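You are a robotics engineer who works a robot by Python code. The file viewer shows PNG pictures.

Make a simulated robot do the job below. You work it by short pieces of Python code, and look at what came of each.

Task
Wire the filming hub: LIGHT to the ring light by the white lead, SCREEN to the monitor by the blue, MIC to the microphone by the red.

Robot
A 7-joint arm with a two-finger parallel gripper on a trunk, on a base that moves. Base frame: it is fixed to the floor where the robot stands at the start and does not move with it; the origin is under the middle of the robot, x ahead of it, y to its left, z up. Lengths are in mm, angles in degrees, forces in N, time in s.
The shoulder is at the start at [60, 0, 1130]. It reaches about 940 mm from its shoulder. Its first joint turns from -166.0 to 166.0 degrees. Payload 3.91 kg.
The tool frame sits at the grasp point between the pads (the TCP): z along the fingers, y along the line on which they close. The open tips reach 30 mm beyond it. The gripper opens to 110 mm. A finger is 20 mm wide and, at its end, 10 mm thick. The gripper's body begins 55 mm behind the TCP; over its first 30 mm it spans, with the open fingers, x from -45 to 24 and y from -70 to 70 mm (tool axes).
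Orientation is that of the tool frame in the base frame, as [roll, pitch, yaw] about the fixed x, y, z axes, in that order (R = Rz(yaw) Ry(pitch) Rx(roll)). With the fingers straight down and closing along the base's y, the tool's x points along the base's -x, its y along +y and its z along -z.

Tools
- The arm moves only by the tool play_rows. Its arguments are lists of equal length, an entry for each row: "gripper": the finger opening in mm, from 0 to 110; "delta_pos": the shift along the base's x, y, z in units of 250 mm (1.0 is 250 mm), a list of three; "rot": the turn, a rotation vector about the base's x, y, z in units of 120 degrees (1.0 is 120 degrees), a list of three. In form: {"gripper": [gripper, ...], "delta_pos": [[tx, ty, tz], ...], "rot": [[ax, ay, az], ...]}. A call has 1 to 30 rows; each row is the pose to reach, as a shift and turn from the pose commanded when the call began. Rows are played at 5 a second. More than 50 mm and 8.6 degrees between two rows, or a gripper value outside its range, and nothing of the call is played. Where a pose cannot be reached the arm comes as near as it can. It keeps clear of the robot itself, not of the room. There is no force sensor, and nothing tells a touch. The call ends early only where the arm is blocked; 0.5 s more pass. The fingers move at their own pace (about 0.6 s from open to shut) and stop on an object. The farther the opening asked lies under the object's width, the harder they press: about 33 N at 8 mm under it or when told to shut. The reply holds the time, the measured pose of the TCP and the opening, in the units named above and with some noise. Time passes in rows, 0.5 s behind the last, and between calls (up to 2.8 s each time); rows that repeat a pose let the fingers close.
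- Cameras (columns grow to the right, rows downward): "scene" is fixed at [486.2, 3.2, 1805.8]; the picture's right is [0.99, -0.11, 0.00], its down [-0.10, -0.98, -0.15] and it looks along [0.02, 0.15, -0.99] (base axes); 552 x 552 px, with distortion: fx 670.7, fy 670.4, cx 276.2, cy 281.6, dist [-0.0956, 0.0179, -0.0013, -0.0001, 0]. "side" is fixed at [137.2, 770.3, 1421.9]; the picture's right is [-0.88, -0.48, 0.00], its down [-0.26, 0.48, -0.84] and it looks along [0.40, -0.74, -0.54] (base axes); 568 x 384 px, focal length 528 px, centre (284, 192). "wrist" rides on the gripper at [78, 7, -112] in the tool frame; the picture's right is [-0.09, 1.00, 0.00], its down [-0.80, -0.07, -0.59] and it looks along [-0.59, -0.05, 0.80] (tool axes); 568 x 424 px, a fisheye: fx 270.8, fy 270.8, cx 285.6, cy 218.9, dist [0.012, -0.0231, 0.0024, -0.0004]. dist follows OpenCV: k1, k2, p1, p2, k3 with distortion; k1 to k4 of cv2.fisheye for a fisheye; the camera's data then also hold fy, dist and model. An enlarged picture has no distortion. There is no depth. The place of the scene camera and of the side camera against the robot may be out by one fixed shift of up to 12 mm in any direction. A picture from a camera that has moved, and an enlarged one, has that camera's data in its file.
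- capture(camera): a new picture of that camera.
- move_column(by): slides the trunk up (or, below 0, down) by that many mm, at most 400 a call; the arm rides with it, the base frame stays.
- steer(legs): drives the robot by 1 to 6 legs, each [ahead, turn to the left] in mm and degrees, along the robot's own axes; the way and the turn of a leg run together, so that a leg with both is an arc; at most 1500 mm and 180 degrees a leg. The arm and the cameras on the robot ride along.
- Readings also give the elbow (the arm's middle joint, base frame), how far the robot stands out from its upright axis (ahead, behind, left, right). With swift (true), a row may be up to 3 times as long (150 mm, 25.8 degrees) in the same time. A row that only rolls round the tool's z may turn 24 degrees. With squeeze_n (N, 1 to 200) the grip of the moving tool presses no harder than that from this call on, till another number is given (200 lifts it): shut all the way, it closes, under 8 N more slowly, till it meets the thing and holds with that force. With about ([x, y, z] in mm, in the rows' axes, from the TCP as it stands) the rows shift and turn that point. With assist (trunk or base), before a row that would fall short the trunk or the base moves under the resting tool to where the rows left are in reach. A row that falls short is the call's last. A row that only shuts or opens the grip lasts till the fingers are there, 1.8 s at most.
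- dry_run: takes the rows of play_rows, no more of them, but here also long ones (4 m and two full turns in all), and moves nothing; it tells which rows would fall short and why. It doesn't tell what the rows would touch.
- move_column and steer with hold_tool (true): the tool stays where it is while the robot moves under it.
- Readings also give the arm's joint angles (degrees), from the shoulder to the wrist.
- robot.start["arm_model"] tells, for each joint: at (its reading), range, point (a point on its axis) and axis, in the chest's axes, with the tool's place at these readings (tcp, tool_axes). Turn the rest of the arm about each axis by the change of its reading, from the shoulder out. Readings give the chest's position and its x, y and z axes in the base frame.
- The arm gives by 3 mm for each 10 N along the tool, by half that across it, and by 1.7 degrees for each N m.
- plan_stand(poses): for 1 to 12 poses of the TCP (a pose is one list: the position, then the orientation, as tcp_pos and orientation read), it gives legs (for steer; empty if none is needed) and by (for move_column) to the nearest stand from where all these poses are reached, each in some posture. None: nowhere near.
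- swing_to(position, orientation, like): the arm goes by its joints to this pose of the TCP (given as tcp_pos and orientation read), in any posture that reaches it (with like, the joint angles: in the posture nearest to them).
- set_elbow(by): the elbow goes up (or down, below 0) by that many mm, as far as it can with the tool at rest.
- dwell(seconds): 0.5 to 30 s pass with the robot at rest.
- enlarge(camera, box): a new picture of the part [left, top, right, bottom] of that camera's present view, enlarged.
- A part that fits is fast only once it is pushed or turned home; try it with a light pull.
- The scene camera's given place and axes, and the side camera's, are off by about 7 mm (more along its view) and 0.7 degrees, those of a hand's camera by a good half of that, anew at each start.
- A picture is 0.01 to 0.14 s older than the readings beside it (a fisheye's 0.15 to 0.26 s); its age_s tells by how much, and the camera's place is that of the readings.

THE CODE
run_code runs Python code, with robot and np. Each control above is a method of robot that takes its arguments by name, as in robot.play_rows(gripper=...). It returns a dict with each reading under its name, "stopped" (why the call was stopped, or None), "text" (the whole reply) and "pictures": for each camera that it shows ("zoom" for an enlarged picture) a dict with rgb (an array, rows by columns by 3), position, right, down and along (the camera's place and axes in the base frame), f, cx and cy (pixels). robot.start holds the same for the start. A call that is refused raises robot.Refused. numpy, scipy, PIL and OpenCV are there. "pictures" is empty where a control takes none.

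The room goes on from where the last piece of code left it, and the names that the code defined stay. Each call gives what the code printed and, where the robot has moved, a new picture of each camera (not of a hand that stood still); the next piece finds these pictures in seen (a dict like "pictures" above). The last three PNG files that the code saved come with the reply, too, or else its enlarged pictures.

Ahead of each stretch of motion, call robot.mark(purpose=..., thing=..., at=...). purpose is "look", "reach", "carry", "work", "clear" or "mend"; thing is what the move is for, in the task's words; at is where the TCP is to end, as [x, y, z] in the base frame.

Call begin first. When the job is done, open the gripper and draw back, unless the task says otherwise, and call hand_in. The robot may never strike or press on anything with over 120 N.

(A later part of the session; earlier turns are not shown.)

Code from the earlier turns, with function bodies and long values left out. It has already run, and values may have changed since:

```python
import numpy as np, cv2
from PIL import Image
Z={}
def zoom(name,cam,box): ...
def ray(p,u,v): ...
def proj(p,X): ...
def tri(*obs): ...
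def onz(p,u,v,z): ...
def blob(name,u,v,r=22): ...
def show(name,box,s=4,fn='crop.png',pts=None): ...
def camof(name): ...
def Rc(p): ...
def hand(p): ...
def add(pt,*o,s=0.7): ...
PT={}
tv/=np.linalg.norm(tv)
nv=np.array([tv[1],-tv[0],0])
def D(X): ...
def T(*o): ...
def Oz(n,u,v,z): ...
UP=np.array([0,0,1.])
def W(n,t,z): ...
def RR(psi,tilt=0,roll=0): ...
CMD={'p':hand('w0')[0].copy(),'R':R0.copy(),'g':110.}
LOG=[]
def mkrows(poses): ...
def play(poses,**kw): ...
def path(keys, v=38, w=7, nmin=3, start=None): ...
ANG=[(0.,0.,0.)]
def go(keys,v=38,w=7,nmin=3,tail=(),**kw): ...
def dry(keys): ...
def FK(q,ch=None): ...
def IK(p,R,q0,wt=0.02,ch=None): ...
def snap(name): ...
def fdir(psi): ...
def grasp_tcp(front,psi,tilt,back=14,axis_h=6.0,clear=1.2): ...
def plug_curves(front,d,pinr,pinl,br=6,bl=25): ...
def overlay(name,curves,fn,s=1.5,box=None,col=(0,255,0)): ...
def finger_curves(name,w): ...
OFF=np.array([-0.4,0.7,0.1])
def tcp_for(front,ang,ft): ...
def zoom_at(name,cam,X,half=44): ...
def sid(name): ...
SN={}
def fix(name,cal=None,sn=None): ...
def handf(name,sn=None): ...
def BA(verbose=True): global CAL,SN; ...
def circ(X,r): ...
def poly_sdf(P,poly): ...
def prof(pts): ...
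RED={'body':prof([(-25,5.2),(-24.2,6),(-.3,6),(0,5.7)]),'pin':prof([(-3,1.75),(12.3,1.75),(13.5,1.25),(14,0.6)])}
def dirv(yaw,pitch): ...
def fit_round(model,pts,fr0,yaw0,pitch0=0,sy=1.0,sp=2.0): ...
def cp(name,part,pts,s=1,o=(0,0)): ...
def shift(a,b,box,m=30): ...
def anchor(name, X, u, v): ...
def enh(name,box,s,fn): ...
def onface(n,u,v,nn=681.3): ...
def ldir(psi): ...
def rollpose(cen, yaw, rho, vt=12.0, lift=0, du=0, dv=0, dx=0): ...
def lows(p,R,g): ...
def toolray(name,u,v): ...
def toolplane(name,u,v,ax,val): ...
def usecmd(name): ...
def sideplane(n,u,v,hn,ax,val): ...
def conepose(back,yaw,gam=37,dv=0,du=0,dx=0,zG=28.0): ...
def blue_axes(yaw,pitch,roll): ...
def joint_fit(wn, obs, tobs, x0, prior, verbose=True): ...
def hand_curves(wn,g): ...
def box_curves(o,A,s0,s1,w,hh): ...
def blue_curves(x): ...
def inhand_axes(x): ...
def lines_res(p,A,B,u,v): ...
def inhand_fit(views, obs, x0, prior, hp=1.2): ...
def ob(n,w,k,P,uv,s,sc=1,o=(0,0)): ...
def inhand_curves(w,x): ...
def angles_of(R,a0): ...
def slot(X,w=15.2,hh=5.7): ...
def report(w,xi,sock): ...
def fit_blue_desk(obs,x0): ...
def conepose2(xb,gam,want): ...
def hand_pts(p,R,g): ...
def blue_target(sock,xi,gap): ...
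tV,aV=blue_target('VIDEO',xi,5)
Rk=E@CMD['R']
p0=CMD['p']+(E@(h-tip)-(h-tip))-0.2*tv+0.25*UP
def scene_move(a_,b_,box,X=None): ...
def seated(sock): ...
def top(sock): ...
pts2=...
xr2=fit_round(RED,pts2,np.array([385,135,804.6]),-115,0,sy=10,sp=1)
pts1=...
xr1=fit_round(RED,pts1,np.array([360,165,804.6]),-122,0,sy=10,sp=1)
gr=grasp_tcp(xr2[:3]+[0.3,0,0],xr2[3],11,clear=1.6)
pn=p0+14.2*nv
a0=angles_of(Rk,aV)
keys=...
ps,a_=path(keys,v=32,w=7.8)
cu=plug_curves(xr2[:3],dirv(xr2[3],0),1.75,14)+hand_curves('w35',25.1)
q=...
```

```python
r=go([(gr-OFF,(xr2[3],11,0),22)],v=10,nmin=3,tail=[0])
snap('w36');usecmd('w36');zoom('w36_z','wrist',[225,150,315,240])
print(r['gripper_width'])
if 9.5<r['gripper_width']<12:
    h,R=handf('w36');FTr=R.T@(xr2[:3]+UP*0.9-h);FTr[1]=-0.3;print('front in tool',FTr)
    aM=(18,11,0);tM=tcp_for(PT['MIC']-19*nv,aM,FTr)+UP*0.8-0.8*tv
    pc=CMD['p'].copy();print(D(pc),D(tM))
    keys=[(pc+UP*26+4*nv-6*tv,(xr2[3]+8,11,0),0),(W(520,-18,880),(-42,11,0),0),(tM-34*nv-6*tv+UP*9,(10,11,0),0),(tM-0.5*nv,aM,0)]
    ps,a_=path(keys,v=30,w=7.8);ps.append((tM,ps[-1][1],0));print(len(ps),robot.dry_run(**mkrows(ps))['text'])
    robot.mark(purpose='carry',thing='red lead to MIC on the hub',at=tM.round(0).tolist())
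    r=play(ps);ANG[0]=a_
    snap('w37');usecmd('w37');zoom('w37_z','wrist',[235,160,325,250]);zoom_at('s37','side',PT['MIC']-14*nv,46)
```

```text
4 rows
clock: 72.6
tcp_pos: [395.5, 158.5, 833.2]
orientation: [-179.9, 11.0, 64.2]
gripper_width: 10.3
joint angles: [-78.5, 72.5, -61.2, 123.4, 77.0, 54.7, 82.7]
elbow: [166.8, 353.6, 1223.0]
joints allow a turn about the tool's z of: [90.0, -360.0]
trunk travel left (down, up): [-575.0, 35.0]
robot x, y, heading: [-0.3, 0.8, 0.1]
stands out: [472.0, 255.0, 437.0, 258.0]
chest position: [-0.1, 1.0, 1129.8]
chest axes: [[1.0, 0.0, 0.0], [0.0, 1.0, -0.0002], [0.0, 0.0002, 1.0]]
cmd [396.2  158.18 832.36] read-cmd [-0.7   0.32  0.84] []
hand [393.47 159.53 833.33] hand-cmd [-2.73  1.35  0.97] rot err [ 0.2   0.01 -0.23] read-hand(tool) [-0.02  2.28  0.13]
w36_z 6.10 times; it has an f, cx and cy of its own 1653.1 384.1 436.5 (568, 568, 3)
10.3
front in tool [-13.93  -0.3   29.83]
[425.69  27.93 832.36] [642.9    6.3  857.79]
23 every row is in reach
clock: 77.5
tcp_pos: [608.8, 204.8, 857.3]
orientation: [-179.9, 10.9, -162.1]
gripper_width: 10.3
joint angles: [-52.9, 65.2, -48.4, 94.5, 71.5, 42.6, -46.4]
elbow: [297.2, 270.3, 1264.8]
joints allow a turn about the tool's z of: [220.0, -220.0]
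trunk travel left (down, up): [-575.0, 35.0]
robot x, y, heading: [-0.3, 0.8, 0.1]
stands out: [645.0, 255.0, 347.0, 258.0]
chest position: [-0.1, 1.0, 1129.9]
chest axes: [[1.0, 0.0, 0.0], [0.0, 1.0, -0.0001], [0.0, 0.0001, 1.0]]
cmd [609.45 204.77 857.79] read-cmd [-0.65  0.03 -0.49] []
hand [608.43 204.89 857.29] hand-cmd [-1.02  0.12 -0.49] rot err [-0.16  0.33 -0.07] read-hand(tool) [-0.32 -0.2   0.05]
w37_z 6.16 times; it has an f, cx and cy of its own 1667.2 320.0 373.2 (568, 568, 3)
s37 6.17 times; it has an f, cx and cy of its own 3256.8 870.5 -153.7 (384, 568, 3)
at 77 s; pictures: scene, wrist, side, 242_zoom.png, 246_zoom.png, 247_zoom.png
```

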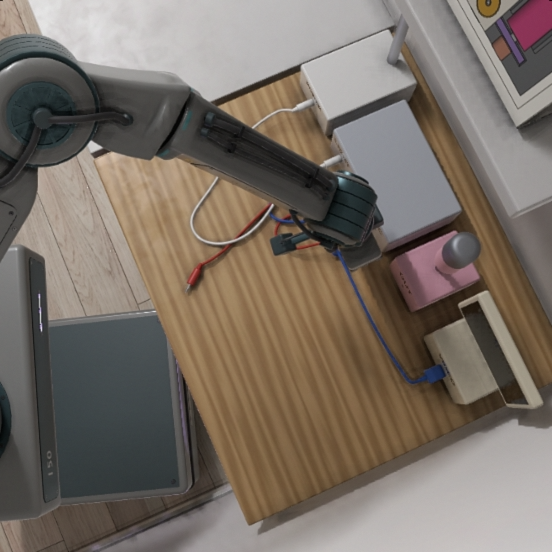

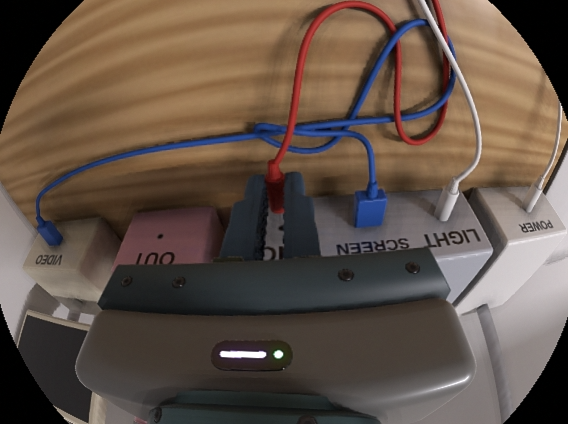

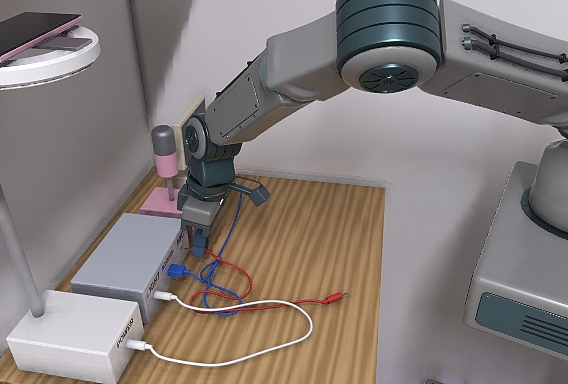

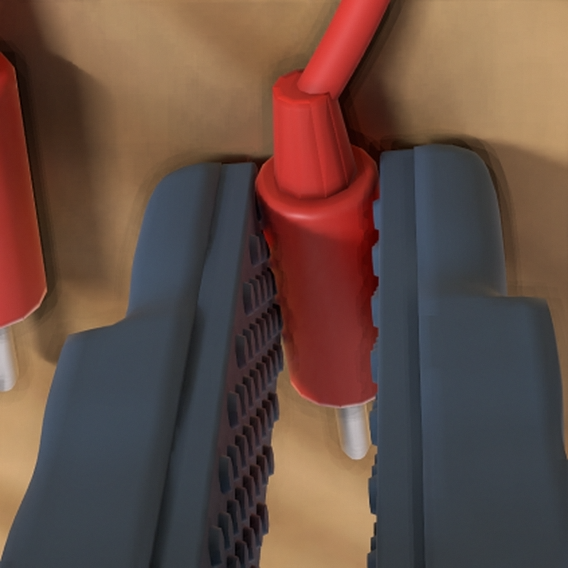

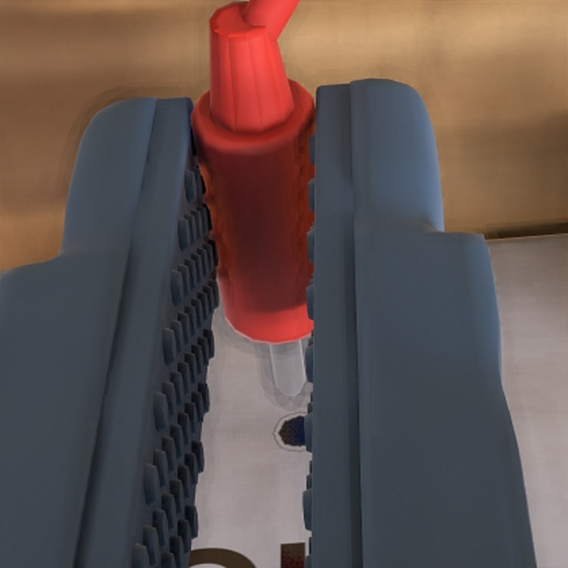

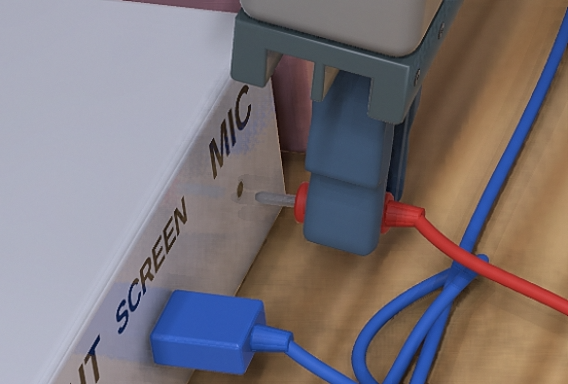

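```python
print(blob('s37',240,189,15),proj(fix('s37'),PT['MIC']))
enh('w37_z',(210,290,330,465),5,'a.png');enh('s37',(225,160,435,250),4.5,'b.png')
```

```text
(np.float64(239.53), np.float64(189.17), 72) [[239.37 189.49]]
at 77 s; pictures: a.png, b.png
```

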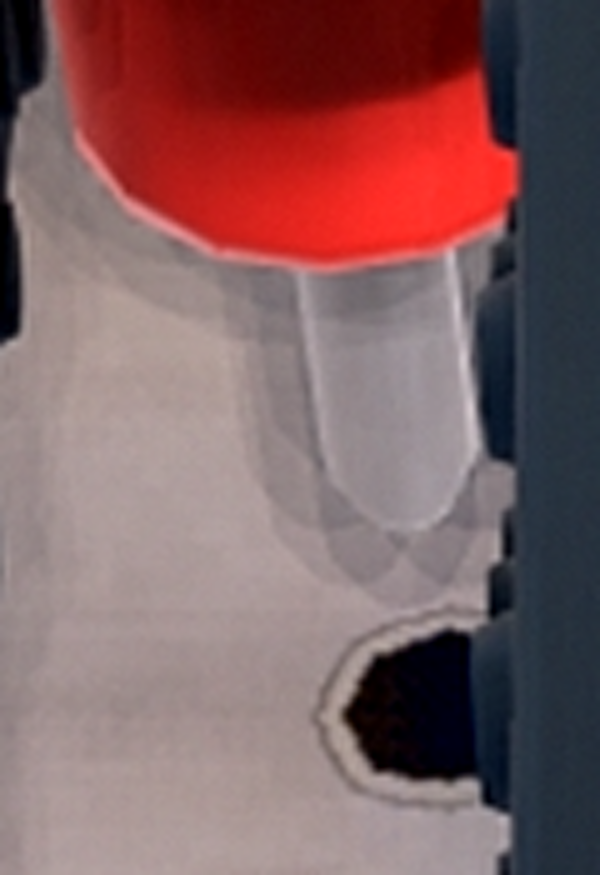

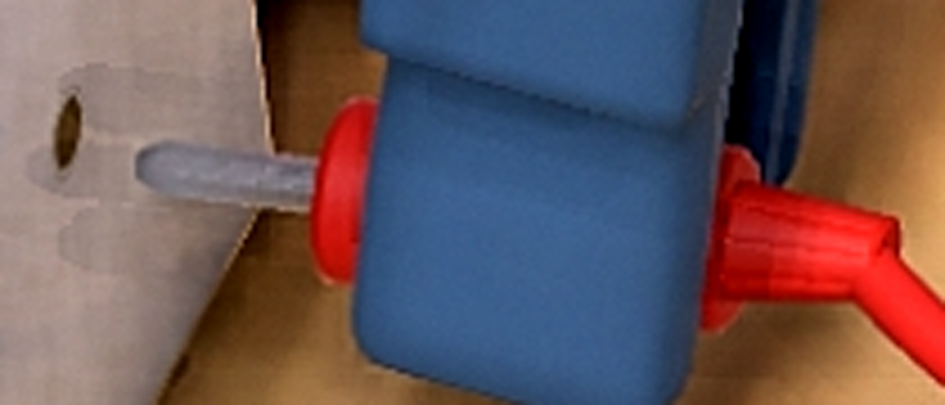

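```python
def anchor2(name,X,u,v):
    o,d=ray(fix(name),u,v);e_=(X-o)-((X-o)@d)*d;SN[sid(name)]=SN[sid(name)]+np.r_[e_,0,0,0];print('anchor shift',D(e_))
usecmd('w37');_,_,u,v=cp('w37_z','',[(452,707)],5,(210,290))[0];anchor2('w37_z',PT['MIC'],u,v)
RED={'body':prof([(-25,5.1),(-24.2,5.9),(-.5,5.9),(0,5.4)]),'pin':prof([(-3,1.7),(12.2,1.7),(13.5,1.1),(14,.5)])}
pts=cp('w37_z','body',[(76,135),(125,210),(215,254),(330,271),(440,252),(55,40)],5,(210,290))+cp('w37_z','pin',[(298,285),(324,460),(458,265),(480,440),(405,533),(360,515),(450,505)],5,(210,290))\
 +cp('w37_z','body',[(192,115),(314,105)])+cp('s37','pin',[(190,144),(300,157),(190,196),(300,209),(135,165)],4.5,(225,160))+cp('s37','body',[(360,98),(335,284),(311,225),(735,145),(712,333)],4.5,(225,160))
h,R=handf('w37');x=fit_round(RED,pts,h+R@FTr,18,sp=3);d=dirv(*x[3:]);tip=x[:3]+14*d
print('yaw,pitch',x[3:],'sock-tip',D(PT['MIC']-tip),'sock-front',D(PT['MIC']-x[:3]),'front in tool',R.T@(x[:3]-h))
cu=plug_curves(x[:3],d,1.75,14)+[circ(PT['MIC'],2.1)]
overlay('w37_z',cu,'a.png',2,(100,40,420,480));overlay('s37',cu,'b.png',4.5,(225,160,435,250))
```

```text
anchor shift [-1.35  0.47 -1.62]
resid mm [ 0.02  0.16  0.13  0.18  0.17  0.03 -0.    0.01  0.08  0.06 -0.09 -0.04
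 -0.15  0.36  0.23 -0.09 -0.05 -0.08 -0.11 -0.13  0.02  0.14  0.34  0.1
  0.54] sd [0.15 0.09 0.15 0.47 0.67]
yaw,pitch [17.56 -0.13] sock-tip [4.14 0.52 2.12] sock-front [18.14  0.41  2.09] front in tool [-15.85  -0.38  31.5 ]
at 77 s; pictures: a.png, b.png
```

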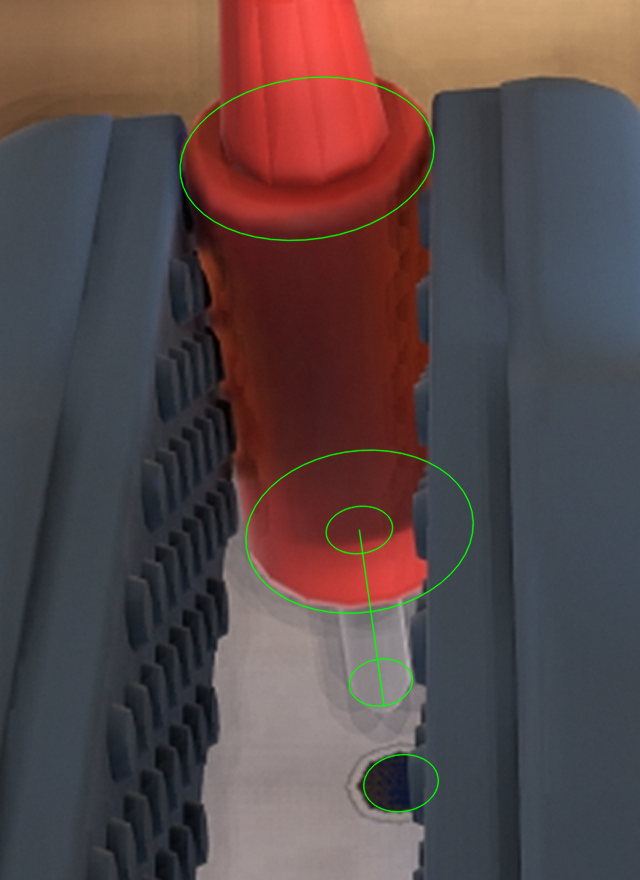

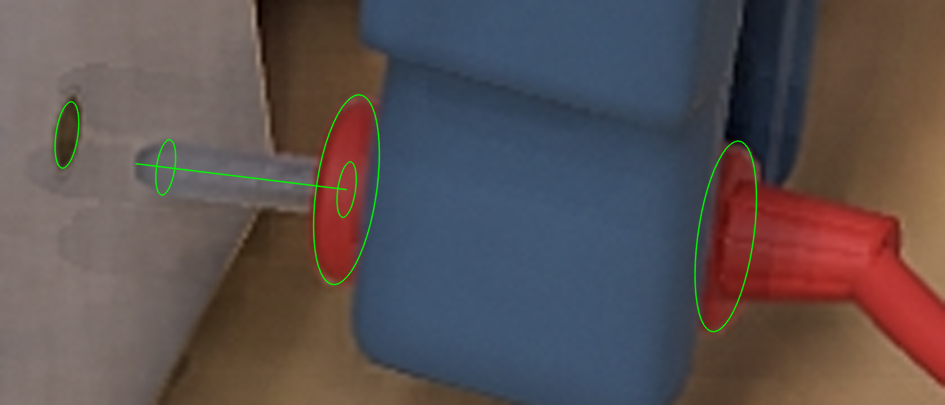

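```python
p0=CMD['p']+0.5*tv+2.2*UP;Rk=CMD['R']
robot.mark(purpose='work',thing='red plug into MIC',at=(p0+18.1*nv).round(0).tolist())
r=play([(p0+s*nv,Rk,0) for s in (0.3,2,4.5,7.5,10.5,13.5)])
snap('w38');zoom('w38_z','wrist',[235,160,325,250]);zoom_at('s38','side',PT['MIC']-14*nv,46)
def side_move(a_,b_,box,X):
    du,dv,c=shift(a_,b_,box,90);p=fix(a_);J=(proj(p,np.array([X+nv,X+UP]))-proj(p,X)).T;return np.linalg.solve(J,[du,dv]),c
print('plug moved (n,z)',side_move('s37','s38',(378,192,424,232),PT['MIC']-35*nv),'hub',shift('s37','s38',(110,200,190,330)))
```

```text
clock: 79.0
tcp_pos: [620.3, 209.3, 858.6]
orientation: [-179.9, 10.5, -162.2]
gripper_width: 10.3
joint angles: [-52.1, 66.3, -48.9, 91.2, 69.7, 44.3, -43.8]
elbow: [300.6, 264.1, 1260.1]
joints allow a turn about the tool's z of: [220.0, -220.0]
trunk travel left (down, up): [-575.0, 35.0]
robot x, y, heading: [-0.4, 0.8, 0.1]
stands out: [657.0, 255.0, 345.0, 258.0]
chest position: [-0.4, 0.9, 1129.9]
chest axes: [[1.0, 0.0, 0.0002], [0.0, 1.0, -0.0001], [-0.0002, 0.0001, 1.0]]
cmd [622.13 209.42 859.99] read-cmd [-1.83 -0.12 -1.39] []
hand [619.34 209.61 860.16] hand-cmd [-2.79  0.18  0.17] rot err [-0.18  0.47 -0.17] read-hand(tool) [-0.52 -0.59  1.68]
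w38_z 6.16 times; it has an f, cx and cy of its own 1667.2 320.0 373.2 (568, 568, 3)
s38 6.17 times; it has an f, cx and cy of its own 3256.8 870.5 -153.7 (384, 568, 3)
plug moved (n,z) (array([12.02,  2.16]), 0.98) hub (np.float64(0.0), np.float64(0.0), 1.0)
at 79 s; pictures: scene, wrist, side, 251_zoom.png, 252_zoom.png
```

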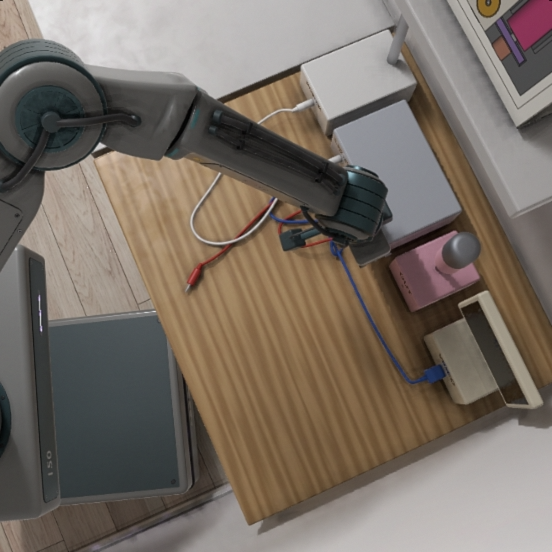

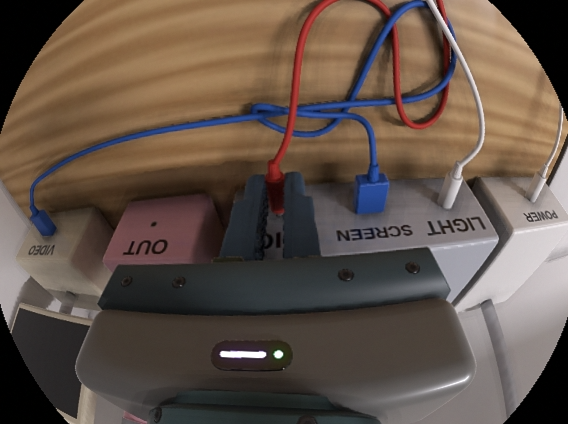

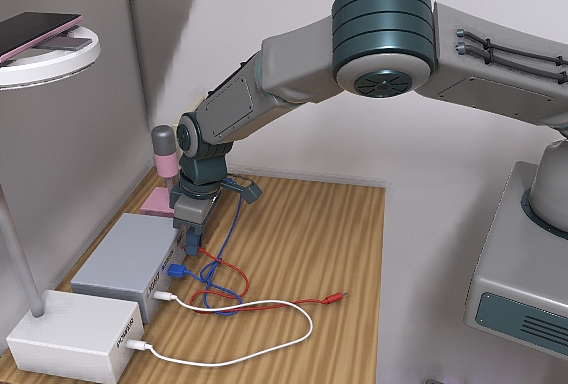

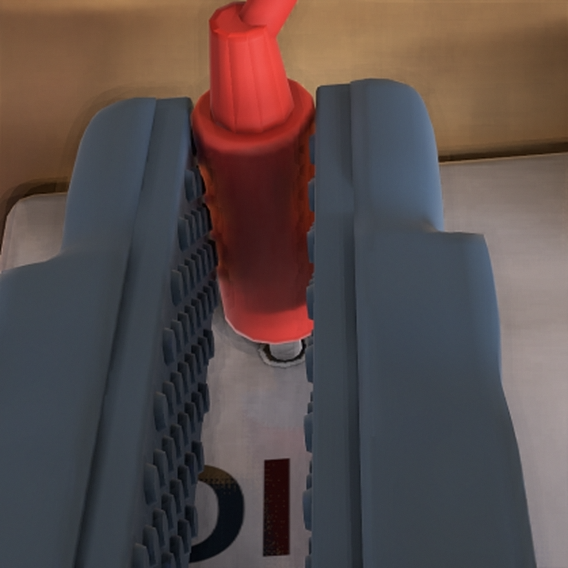

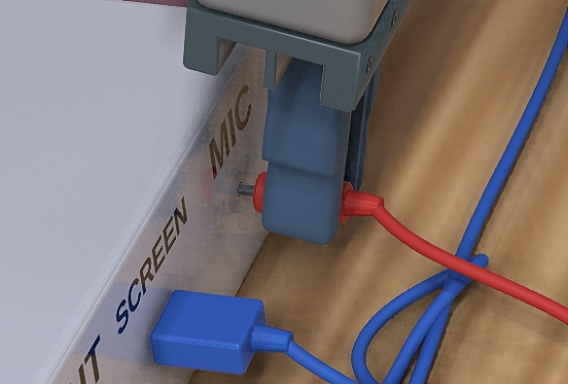

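```python
r=play([(p0+s*nv,Rk,0) for s in (16.5,19.5,22,24,24,21,18.3,17.4)])
zoom_at('s39','side',PT['MIC']-14*nv,46)
print('plug moved (n,z)',side_move('s37','s39',(378,192,424,232),PT['MIC']-35*nv),'hub',shift('s37','s39',(110,200,190,330)))
zoom('c39_r','scene',[160,232,252,324]);zoom('s39_r','side',[270,252,362,314])
print(shift('c33_r','c39_r',(150,185,255,370)))
```

```text
clock: 80.9
tcp_pos: [627.0, 209.4, 859.2]
orientation: [-179.8, 10.6, -162.2]
gripper_width: 10.4
joint angles: [-52.1, 67.0, -49.5, 90.1, 70.0, 45.0, -43.4]
elbow: [303.6, 270.1, 1255.2]
joints allow a turn about the tool's z of: [220.0, -220.0]
trunk travel left (down, up): [-575.0, 35.0]
robot x, y, heading: [-0.1, 0.8, 0.1]
stands out: [663.0, 255.0, 346.0, 258.0]
chest position: [0.4, 1.0, 1129.5]
chest axes: [[1.0, 0.0, -0.0003], [0.0, 1.0, -0.0002], [0.0003, 0.0002, 1.0]]
cmd [625.84 210.63 859.99] read-cmd [ 1.16 -1.23 -0.79] []
s39 6.17 times; it has an f, cx and cy of its own 3256.8 870.5 -153.7 (384, 568, 3)
plug moved (n,z) (array([18.47,  2.19]), 0.97) hub (np.float64(0.0), np.float64(0.0), 0.99)
c39_r 5.98 times; it has an f, cx and cy of its own 4007.5 696.7 297.3 (552, 552, 3)
s39_r 6.17 times; it has an f, cx and cy of its own 3256.8 86.4 -369.8 (384, 568, 3)
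(np.float64(-2.25), np.float64(-2.25), 0.97)
at 81 s; pictures: scene, wrist, side, 255_zoom.png, 256_zoom.png, 257_zoom.png
```

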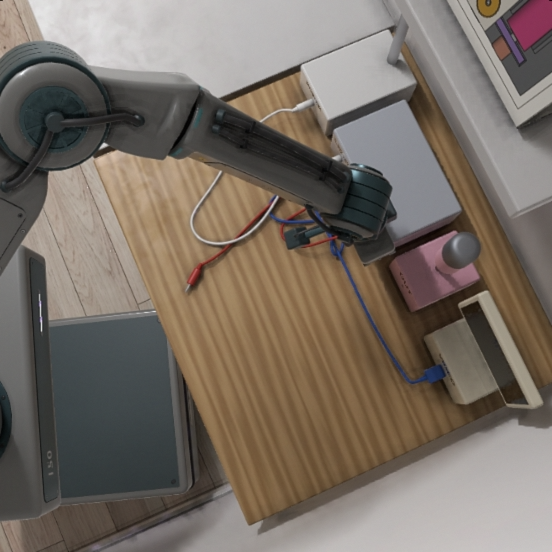

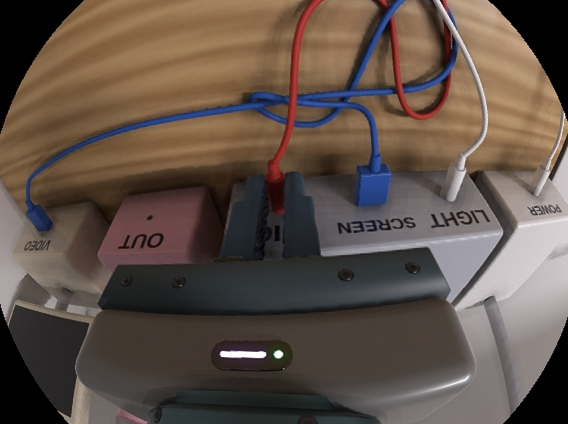

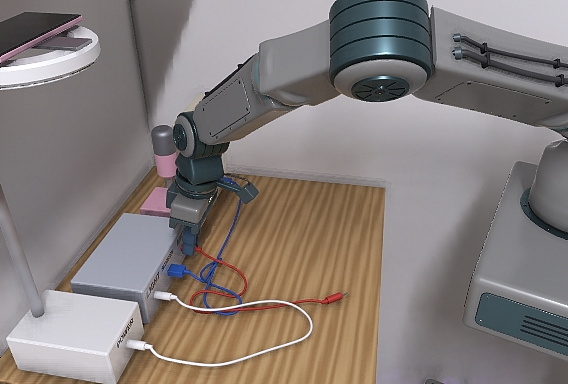

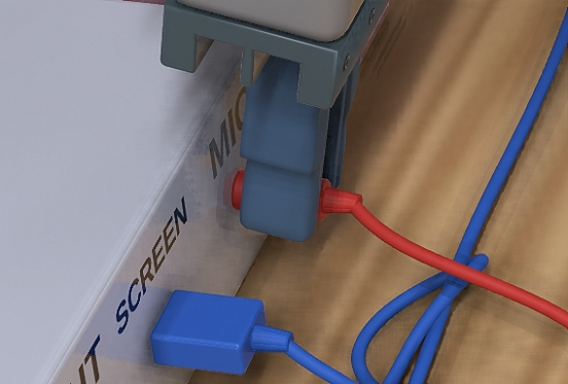

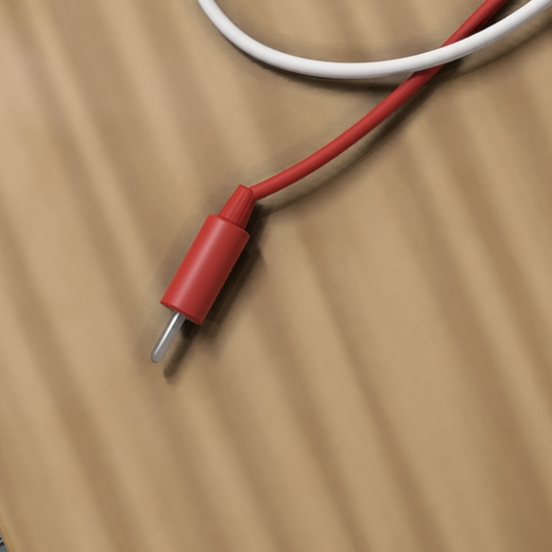

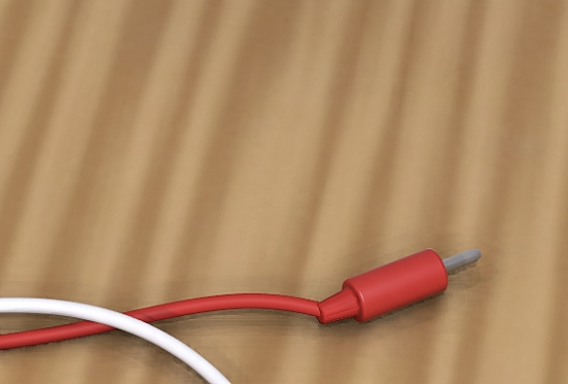

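```python
pts1=cp('c39_r','body',[(198,232),(168,288),(243,247),(209,309),(171,309),(192,321)])+cp('c39_r','pin',[(166,330),(177,335),(154,362)])+cp('s39_r','body',[(365,273),(410,255),(385,313),(430,296)])+cp('s39_r','pin',[(462,253),(464,265),(481,253)])
xr1=fit_round(RED,pts1,np.array([360,165,804.6]),-122,0,sy=10,sp=1);print('r1',xr1)
gr1=grasp_tcp(xr1[:3]+[0.3,0,0],xr1[3],11,clear=1.4)
pc=CMD['p'].copy();Rk=CMD['R']
keys=[(pc-5*nv+UP*24,(18,11,0),26),(W(590,5,895),(-8,11,0),28),(W(480,48,886),(-92,11,0),28),(gr1-OFF+UP*15.5,(xr1[3],11,0),28)]
ps,a_=path(keys,v=32,w=7.9,start=(pc,(18,11,0),26));ps.append((ps[-1][0]-UP*1.0,ps[-1][1],28));print(len(ps),robot.dry_run(**mkrows(ps))['text'])
robot.mark(purpose='clear',thing='red plug in MIC',at=keys[0][0].round(0).tolist())
r=play([(pc,Rk,26)])
robot.mark(purpose='reach',thing='red lead, second plug',at=gr1.round(0).tolist())
r=play(ps);ANG[0]=a_
snap('w40');usecmd('w40');zoom('w40_z','wrist',[225,140,315,230]);zoom_at('s40','side',PT['MIC']-14*nv,46);zoom('c40','scene',[250,150,410,310])
overlay('w40_z',plug_curves(xr1[:3],dirv(xr1[3],0),1.75,14)+hand_curves('w40',28),'a.png',1.5)
Image.fromarray(Z['s40']['rgb']).save('b.png');Image.fromarray(Z['c40']['rgb']).save('c.png')
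```

```text
resid mm [-0.04  0.01 -0.02 -0.28 -0.07  0.18 -0.27 -0.11  0.01 -0.15 -0.02 -0.24
 -0.06 -0.22 -0.09 -0.11] sd [0.1  0.13 0.18 0.41 0.69]
r1 [ 361.66  169.89  805.1  -123.37   -0.34]
25 every row is in reach
clock: 81.5
tcp_pos: [625.0, 210.8, 860.8]
orientation: [-179.8, 10.8, -162.0]
gripper_width: 25.4
joint angles: [-52.2, 66.9, -49.6, 90.3, 70.0, 44.9, -43.4]
elbow: [303.3, 264.1, 1257.3]
joints allow a turn about the tool's z of: [220.0, -220.0]
trunk travel left (down, up): [-575.0, 35.0]
robot x, y, heading: [-0.3, 0.8, 0.1]
stands out: [662.0, 255.0, 347.0, 258.0]
chest position: [0.1, 1.0, 1129.6]
chest axes: [[1.0, 0.0, -0.0002], [0.0, 1.0, -0.0002], [0.0002, 0.0002, 1.0]]
cmd [625.84 210.63 859.99] read-cmd [-0.84  0.17  0.81] []
clock: 87.0
tcp_pos: [371.4, 186.2, 846.6]
orientation: [179.6, 11.2, 56.5]
gripper_width: 27.6
joint angles: [-85.4, 74.2, -65.0, 124.5, 77.7, 60.6, 94.1]
elbow: [124.3, 367.2, 1218.2]
joints allow a turn about the tool's z of: [80.0, -360.0]
trunk travel left (down, up): [-575.0, 35.0]
robot x, y, heading: [-0.3, 0.8, 0.1]
stands out: [458.0, 255.0, 446.0, 258.0]
chest position: [-0.1, 0.5, 1130.8]
chest axes: [[1.0, 0.0, 0.0], [0.0, 1.0, -0.0002], [0.0, 0.0002, 1.0]]
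cmd [372.92 185.23 846.66] read-cmd [-1.52  0.97 -0.06] []
hand [370.33 186.58 847.17] hand-cmd [-2.6   1.35  0.52] rot err [-0.21 -0.31 -0.19] read-hand(tool) [0.39 1.1  0.51]
w40_z 6.05 times; it has an f, cx and cy of its own 1639.1 383.7 499.1 (568, 568, 3)
s40 6.17 times; it has an f, cx and cy of its own 3256.8 870.5 -153.7 (384, 568, 3)
c40 3.43 times; it has an f, cx and cy of its own 2299.0 89.9 454.1 (552, 552, 3)
at 87 s; pictures: scene, wrist, side, a.png, b.png, c.png
```

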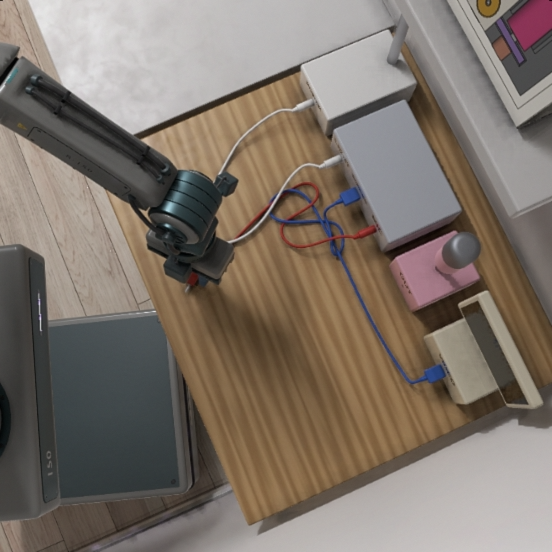

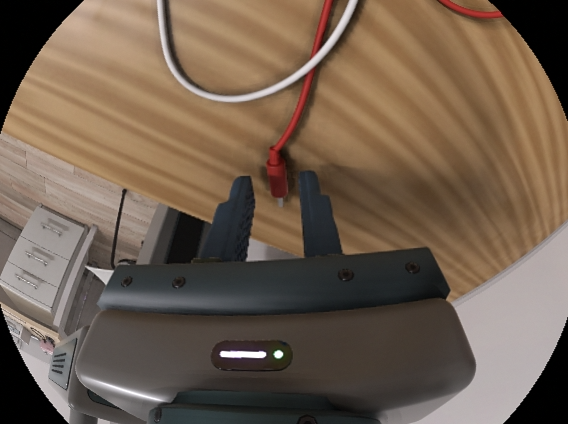

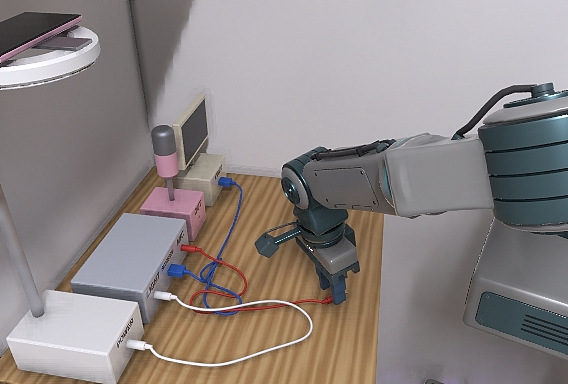

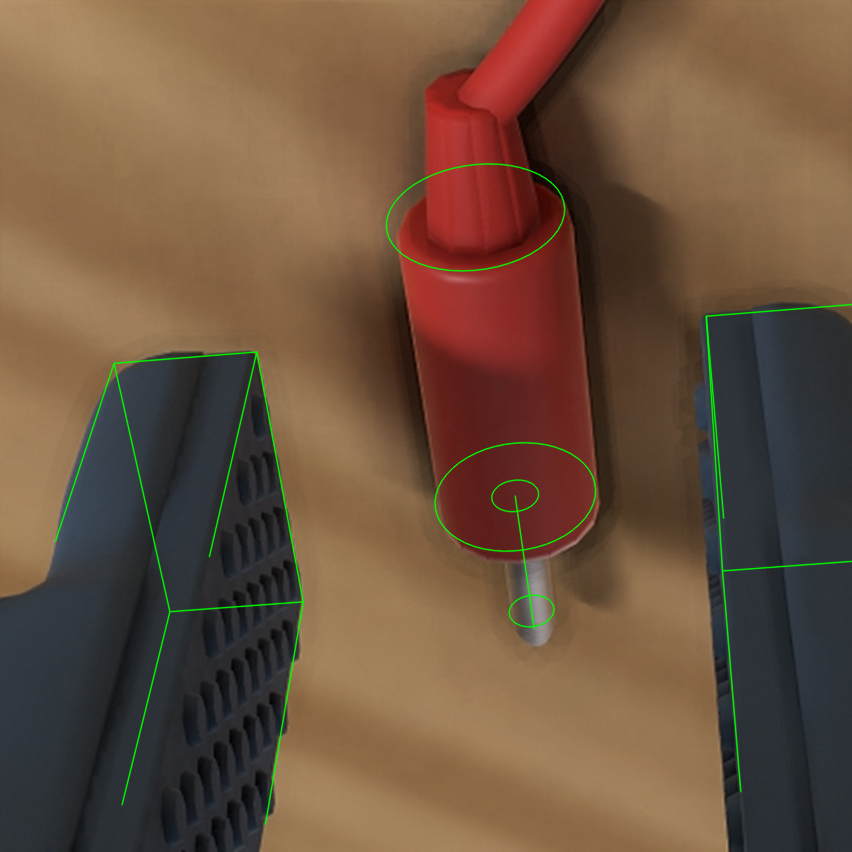

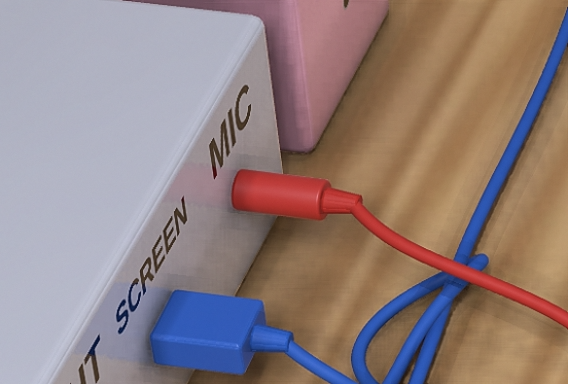

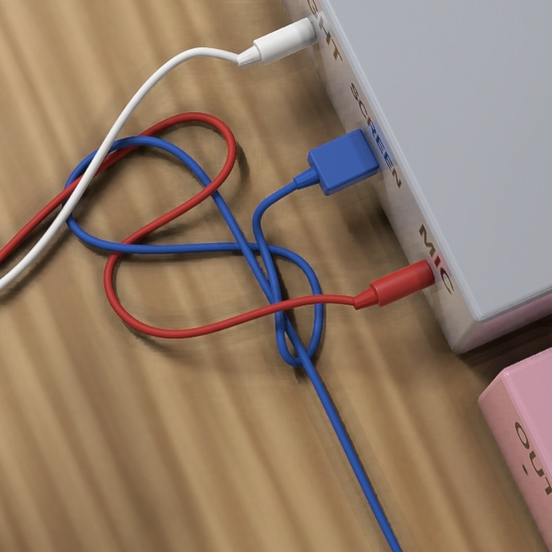

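```python
pM=p0.copy()
r=go([(gr1-OFF+0.6*fdir(xr1[3])+0.3*ldir(xr1[3]),(xr1[3],11,0),22)],v=10,nmin=3,tail=[0])
print(r['gripper_width'])
if 9.5<r['gripper_width']<12:
    aM=(18,11,0);tO=pM+(PT['OUT']-PT['MIC'])-1.0*nv
    pc=CMD['p'].copy();print(D(pc),D(tO))
    keys=[(pc+UP*24+7*nv-12*tv,(xr1[3]+9,11,0),0),(W(505,-55,878),(-50,11,0),0),(tO-36*nv-2*tv+UP*9,(8,11,0),0),(tO-0.5*nv,aM,0)]
    ps,a_=path(keys,v=30,w=7.8);ps.append((tO,ps[-1][1],0));print(len(ps),robot.dry_run(**mkrows(ps))['text'])
    robot.mark(purpose='carry',thing='red lead to the microphone',at=tO.round(0).tolist())
    r=play(ps);ANG[0]=a_
    snap('w41');usecmd('w41');zoom('w41_z','wrist',[235,160,325,250]);zoom_at('s41','side',PT['OUT']-14*nv,46)
    print(proj(fix('s41'),PT['OUT']))
    enh('w41_z',(210,290,330,465),5,'a.png');enh('s41',(225,160,435,250),4.5,'b.png');Image.fromarray(Z['w41_z']['rgb']).save('c.png')
```

```text
4 rows
clock: 88.4
tcp_pos: [371.9, 185.5, 832.4]
orientation: [179.9, 10.6, 56.5]
gripper_width: 10.5
joint angles: [-84.4, 75.1, -63.0, 124.2, 79.8, 59.4, 93.0]
elbow: [129.1, 363.4, 1212.7]
joints allow a turn about the tool's z of: [80.0, -360.0]
trunk travel left (down, up): [-575.0, 35.0]
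robot x, y, heading: [-0.3, 0.8, 0.1]
stands out: [458.0, 255.0, 447.0, 258.0]
chest position: [-0.1, 0.6, 1130.8]
chest axes: [[1.0, 0.0, 0.0], [0.0, 1.0, -0.0003], [0.0, 0.0003, 1.0]]
cmd [372.84 184.56 832.16] read-cmd [-0.94  0.94  0.24] []
10.5
[411.64  60.24 832.16] [641.39 -88.17 860.06]
24 every row is in reach
clock: 93.5
tcp_pos: [637.8, 114.1, 859.6]
orientation: [179.9, 11.2, -161.8]
gripper_width: 10.5
joint angles: [-46.3, 69.0, -55.3, 94.2, 79.1, 50.0, -59.5]
elbow: [334.3, 241.7, 1244.4]
joints allow a turn about the tool's z of: [230.0, -210.0]
trunk travel left (down, up): [-575.0, 35.0]
robot x, y, heading: [-0.3, 0.8, 0.1]
stands out: [673.0, 255.0, 325.0, 258.0]
chest position: [-0.1, -0.0, 1127.6]
chest axes: [[1.0, 0.0, 0.0], [0.0, 1.0, -0.0001], [0.0, 0.0001, 1.0]]
cmd [637.22 114.46 860.06] read-cmd [ 0.58 -0.36 -0.46] []
hand [636.95 114.54 860.16] hand-cmd [-0.28  0.07  0.11] rot err [ 0.18 -0.17  0.16] read-hand(tool) [-0.55 -0.68  0.68]
w41_z 6.16 times; it has an f, cx and cy of its own 1667.2 320.0 373.2 (568, 568, 3)
s41 6.17 times; it has an f, cx and cy of its own 3256.8 765.6 37.7 (384, 568, 3)
[[241.03 191.08]]
at 94 s; pictures: scene, wrist, side, a.png, b.png, c.png
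```

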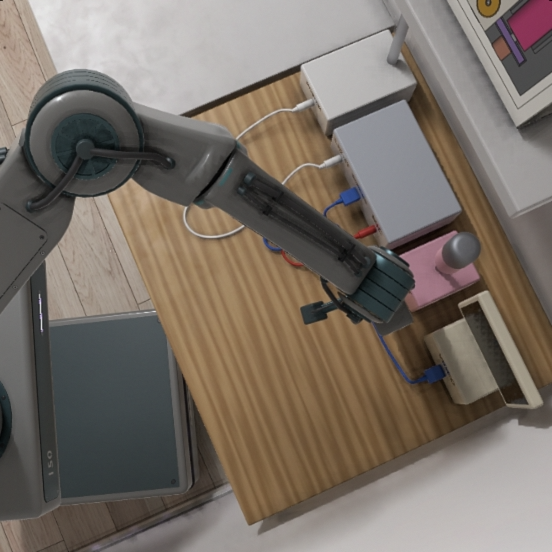

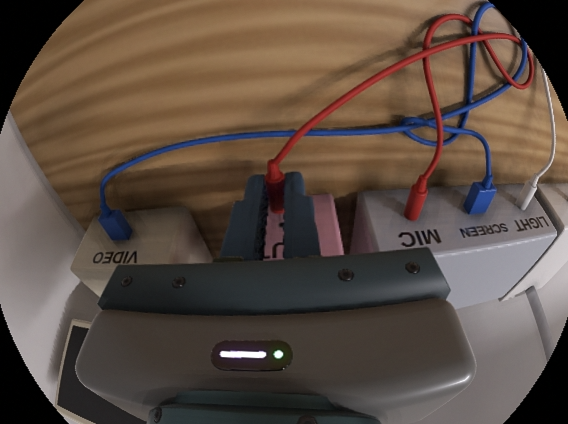

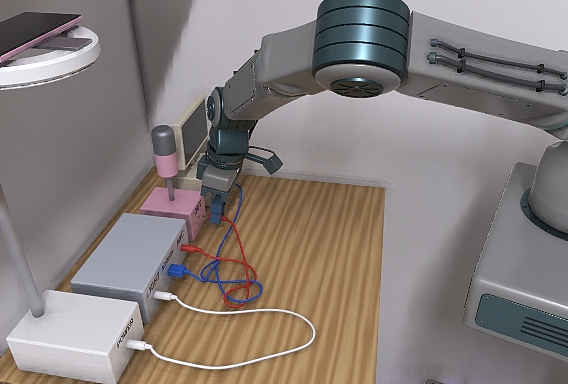

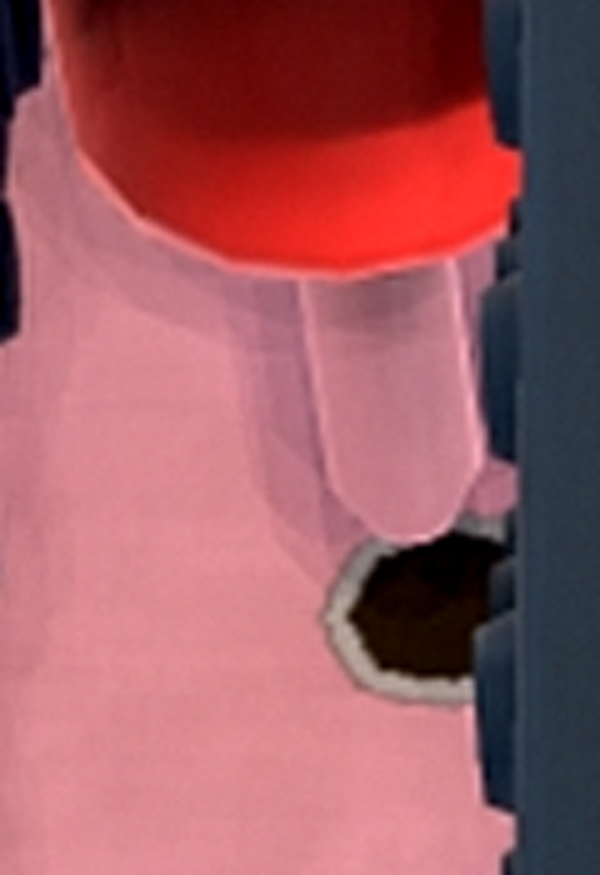

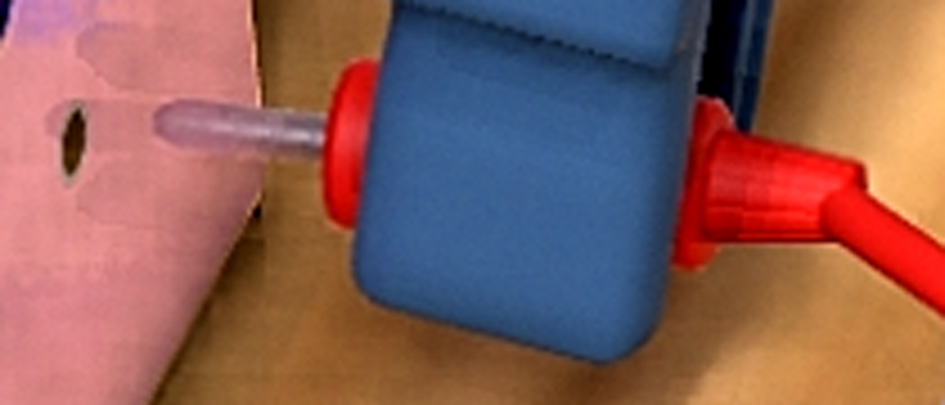

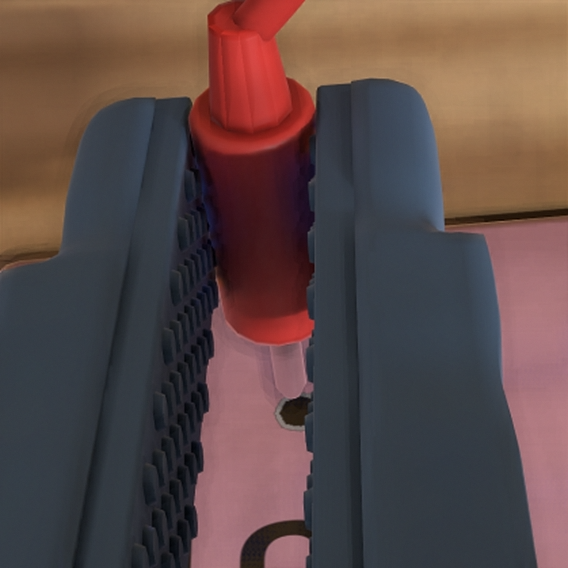

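```python
usecmd('w41');_,_,u,v=cp('w41_z','',[(462,608)],5,(210,290))[0];anchor2('w41_z',PT['OUT'],u,v)
RED['body']=prof([(-25,5.3),(-24.2,6.05),(-.5,6.05),(0,5.55)])
pts=cp('w41_z','body',[(80,150),(138,222),(228,268),(345,280),(450,258),(52,40)],5,(210,290))+cp('w41_z','pin',[(301,295),(328,470),(459,275),(484,450),(410,544),(365,527),(455,516)],5,(210,290))\
 +cp('w41_z','body',[(190,115),(315,105)])+cp('s41','pin',[(195,100),(310,113),(195,147),(310,161),(152,122)],4.5,(225,160))+cp('s41','body',[(362,59),(345,227),(323,175),(710,98),(688,270)],4.5,(225,160))
h,R=handf('w41');x=fit_round(RED,pts,h+R@FTr,18,sp=3);d=dirv(*x[3:]);tip=x[:3]+14*d
print('yaw,pitch',x[3:],'sock-tip',D(PT['OUT']-tip),'sock-front',D(PT['OUT']-x[:3]),'front in tool',R.T@(x[:3]-h))
cu=plug_curves(x[:3],d,1.75,14)+[circ(PT['OUT'],2.1)]
overlay('w41_z',cu,'a.png',2,(100,40,420,480));overlay('s41',cu,'b.png',4.5,(225,160,435,250))
```

```text
anchor shift [-0.61 -0.25 -0.66]
resid mm [-0.09  0.07  0.21  0.25  0.21 -0.08  0.02  0.02 -0.02  0.02 -0.    0.04
 -0.1   0.17  0.02 -0.17 -0.16 -0.04  0.01 -0.09 -0.28 -0.13  0.07  0.02
  0.34] sd [0.13 0.07 0.13 0.33 0.64]
yaw,pitch [17.77  0.17] sock-tip [ 5.68  0.5  -2.38] sock-front [19.68  0.45 -2.34] front in tool [-14.85  -0.19  30.01]
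at 94 s; pictures: a.png, b.png
```

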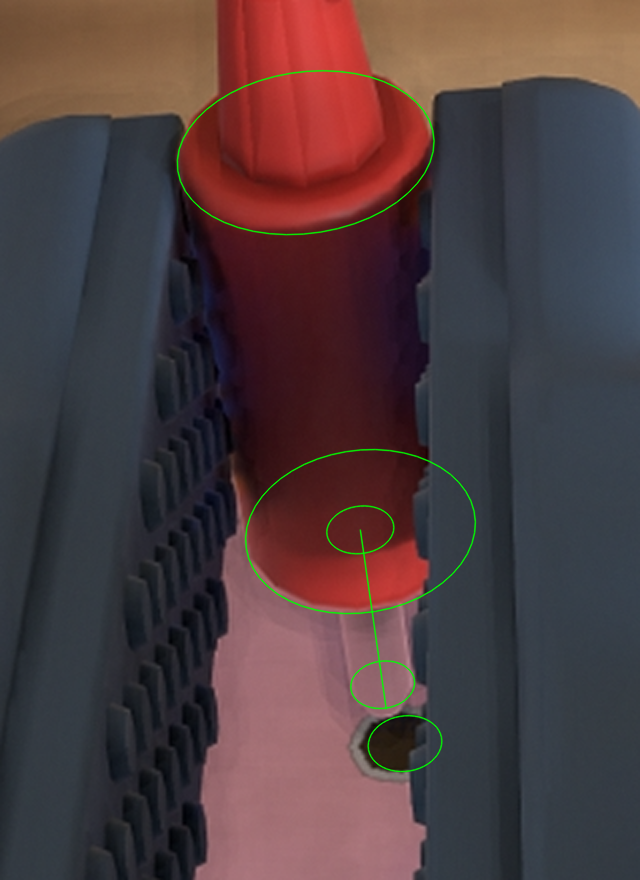

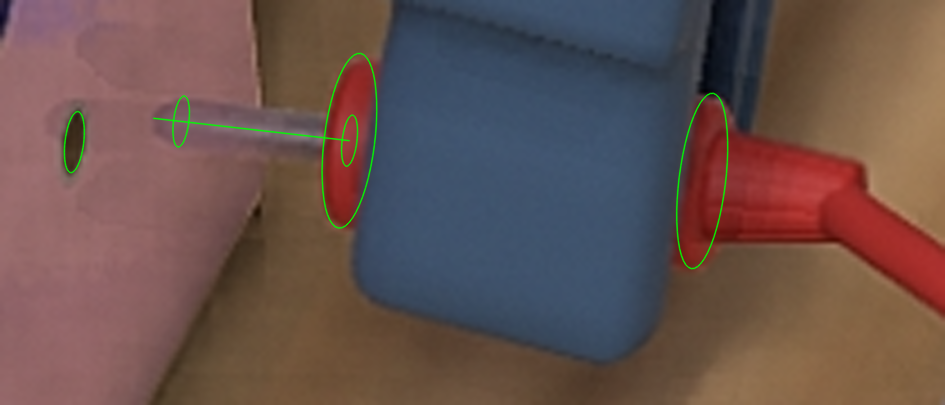

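```python
p0=CMD['p']+0.35*tv-2.3*UP;Rk=CMD['R']
robot.mark(purpose='work',thing='red plug into the microphone',at=(p0+19.7*nv).round(0).tolist())
r=play([(p0+s*nv,Rk,0) for s in (2.5,3.1)])
snap('w42');zoom('w42_z','wrist',[235,160,325,250]);zoom_at('s42','side',PT['OUT']-14*nv,46)
print('plug moved (n,z)',side_move('s41','s42',(374,180,420,218),PT['OUT']-35*nv))
enh('w42_z',(210,290,330,465),4,'a.png');enh('s42',(225,160,435,250),4.5,'b.png')
```

```text
clock: 94.2
tcp_pos: [640.2, 115.1, 857.9]
orientation: [179.9, 11.2, -161.9]
gripper_width: 10.5
joint angles: [-46.1, 69.4, -55.1, 93.5, 79.1, 50.0, -59.1]
elbow: [333.4, 239.1, 1239.6]
joints allow a turn about the tool's z of: [230.0, -210.0]
trunk travel left (down, up): [-575.0, 35.0]
robot x, y, heading: [-0.3, 0.8, 0.1]
stands out: [676.0, 255.0, 325.0, 258.0]
chest position: [-0.2, 0.1, 1127.6]
chest axes: [[1.0, 0.0, 0.0], [0.0, 1.0, -0.0001], [0.0, 0.0001, 1.0]]
cmd [640.06 115.75 857.76] read-cmd [ 0.14 -0.65  0.14] []
hand [638.42 116.47 856.99] hand-cmd [-1.64  0.72 -0.77] rot err [0.24 0.01 0.01] read-hand(tool) [-1.42 -1.85 -0.65]
w42_z 6.16 times; it has an f, cx and cy of its own 1667.2 320.0 373.2 (568, 568, 3)
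s42 6.17 times; it has an f, cx and cy of its own 3256.8 765.6 37.7 (384, 568, 3)
plug moved (n,z) (array([ 2.91, -2.69]), 0.97)
at 94 s; pictures: scene, wrist, side, a.png, b.png
```

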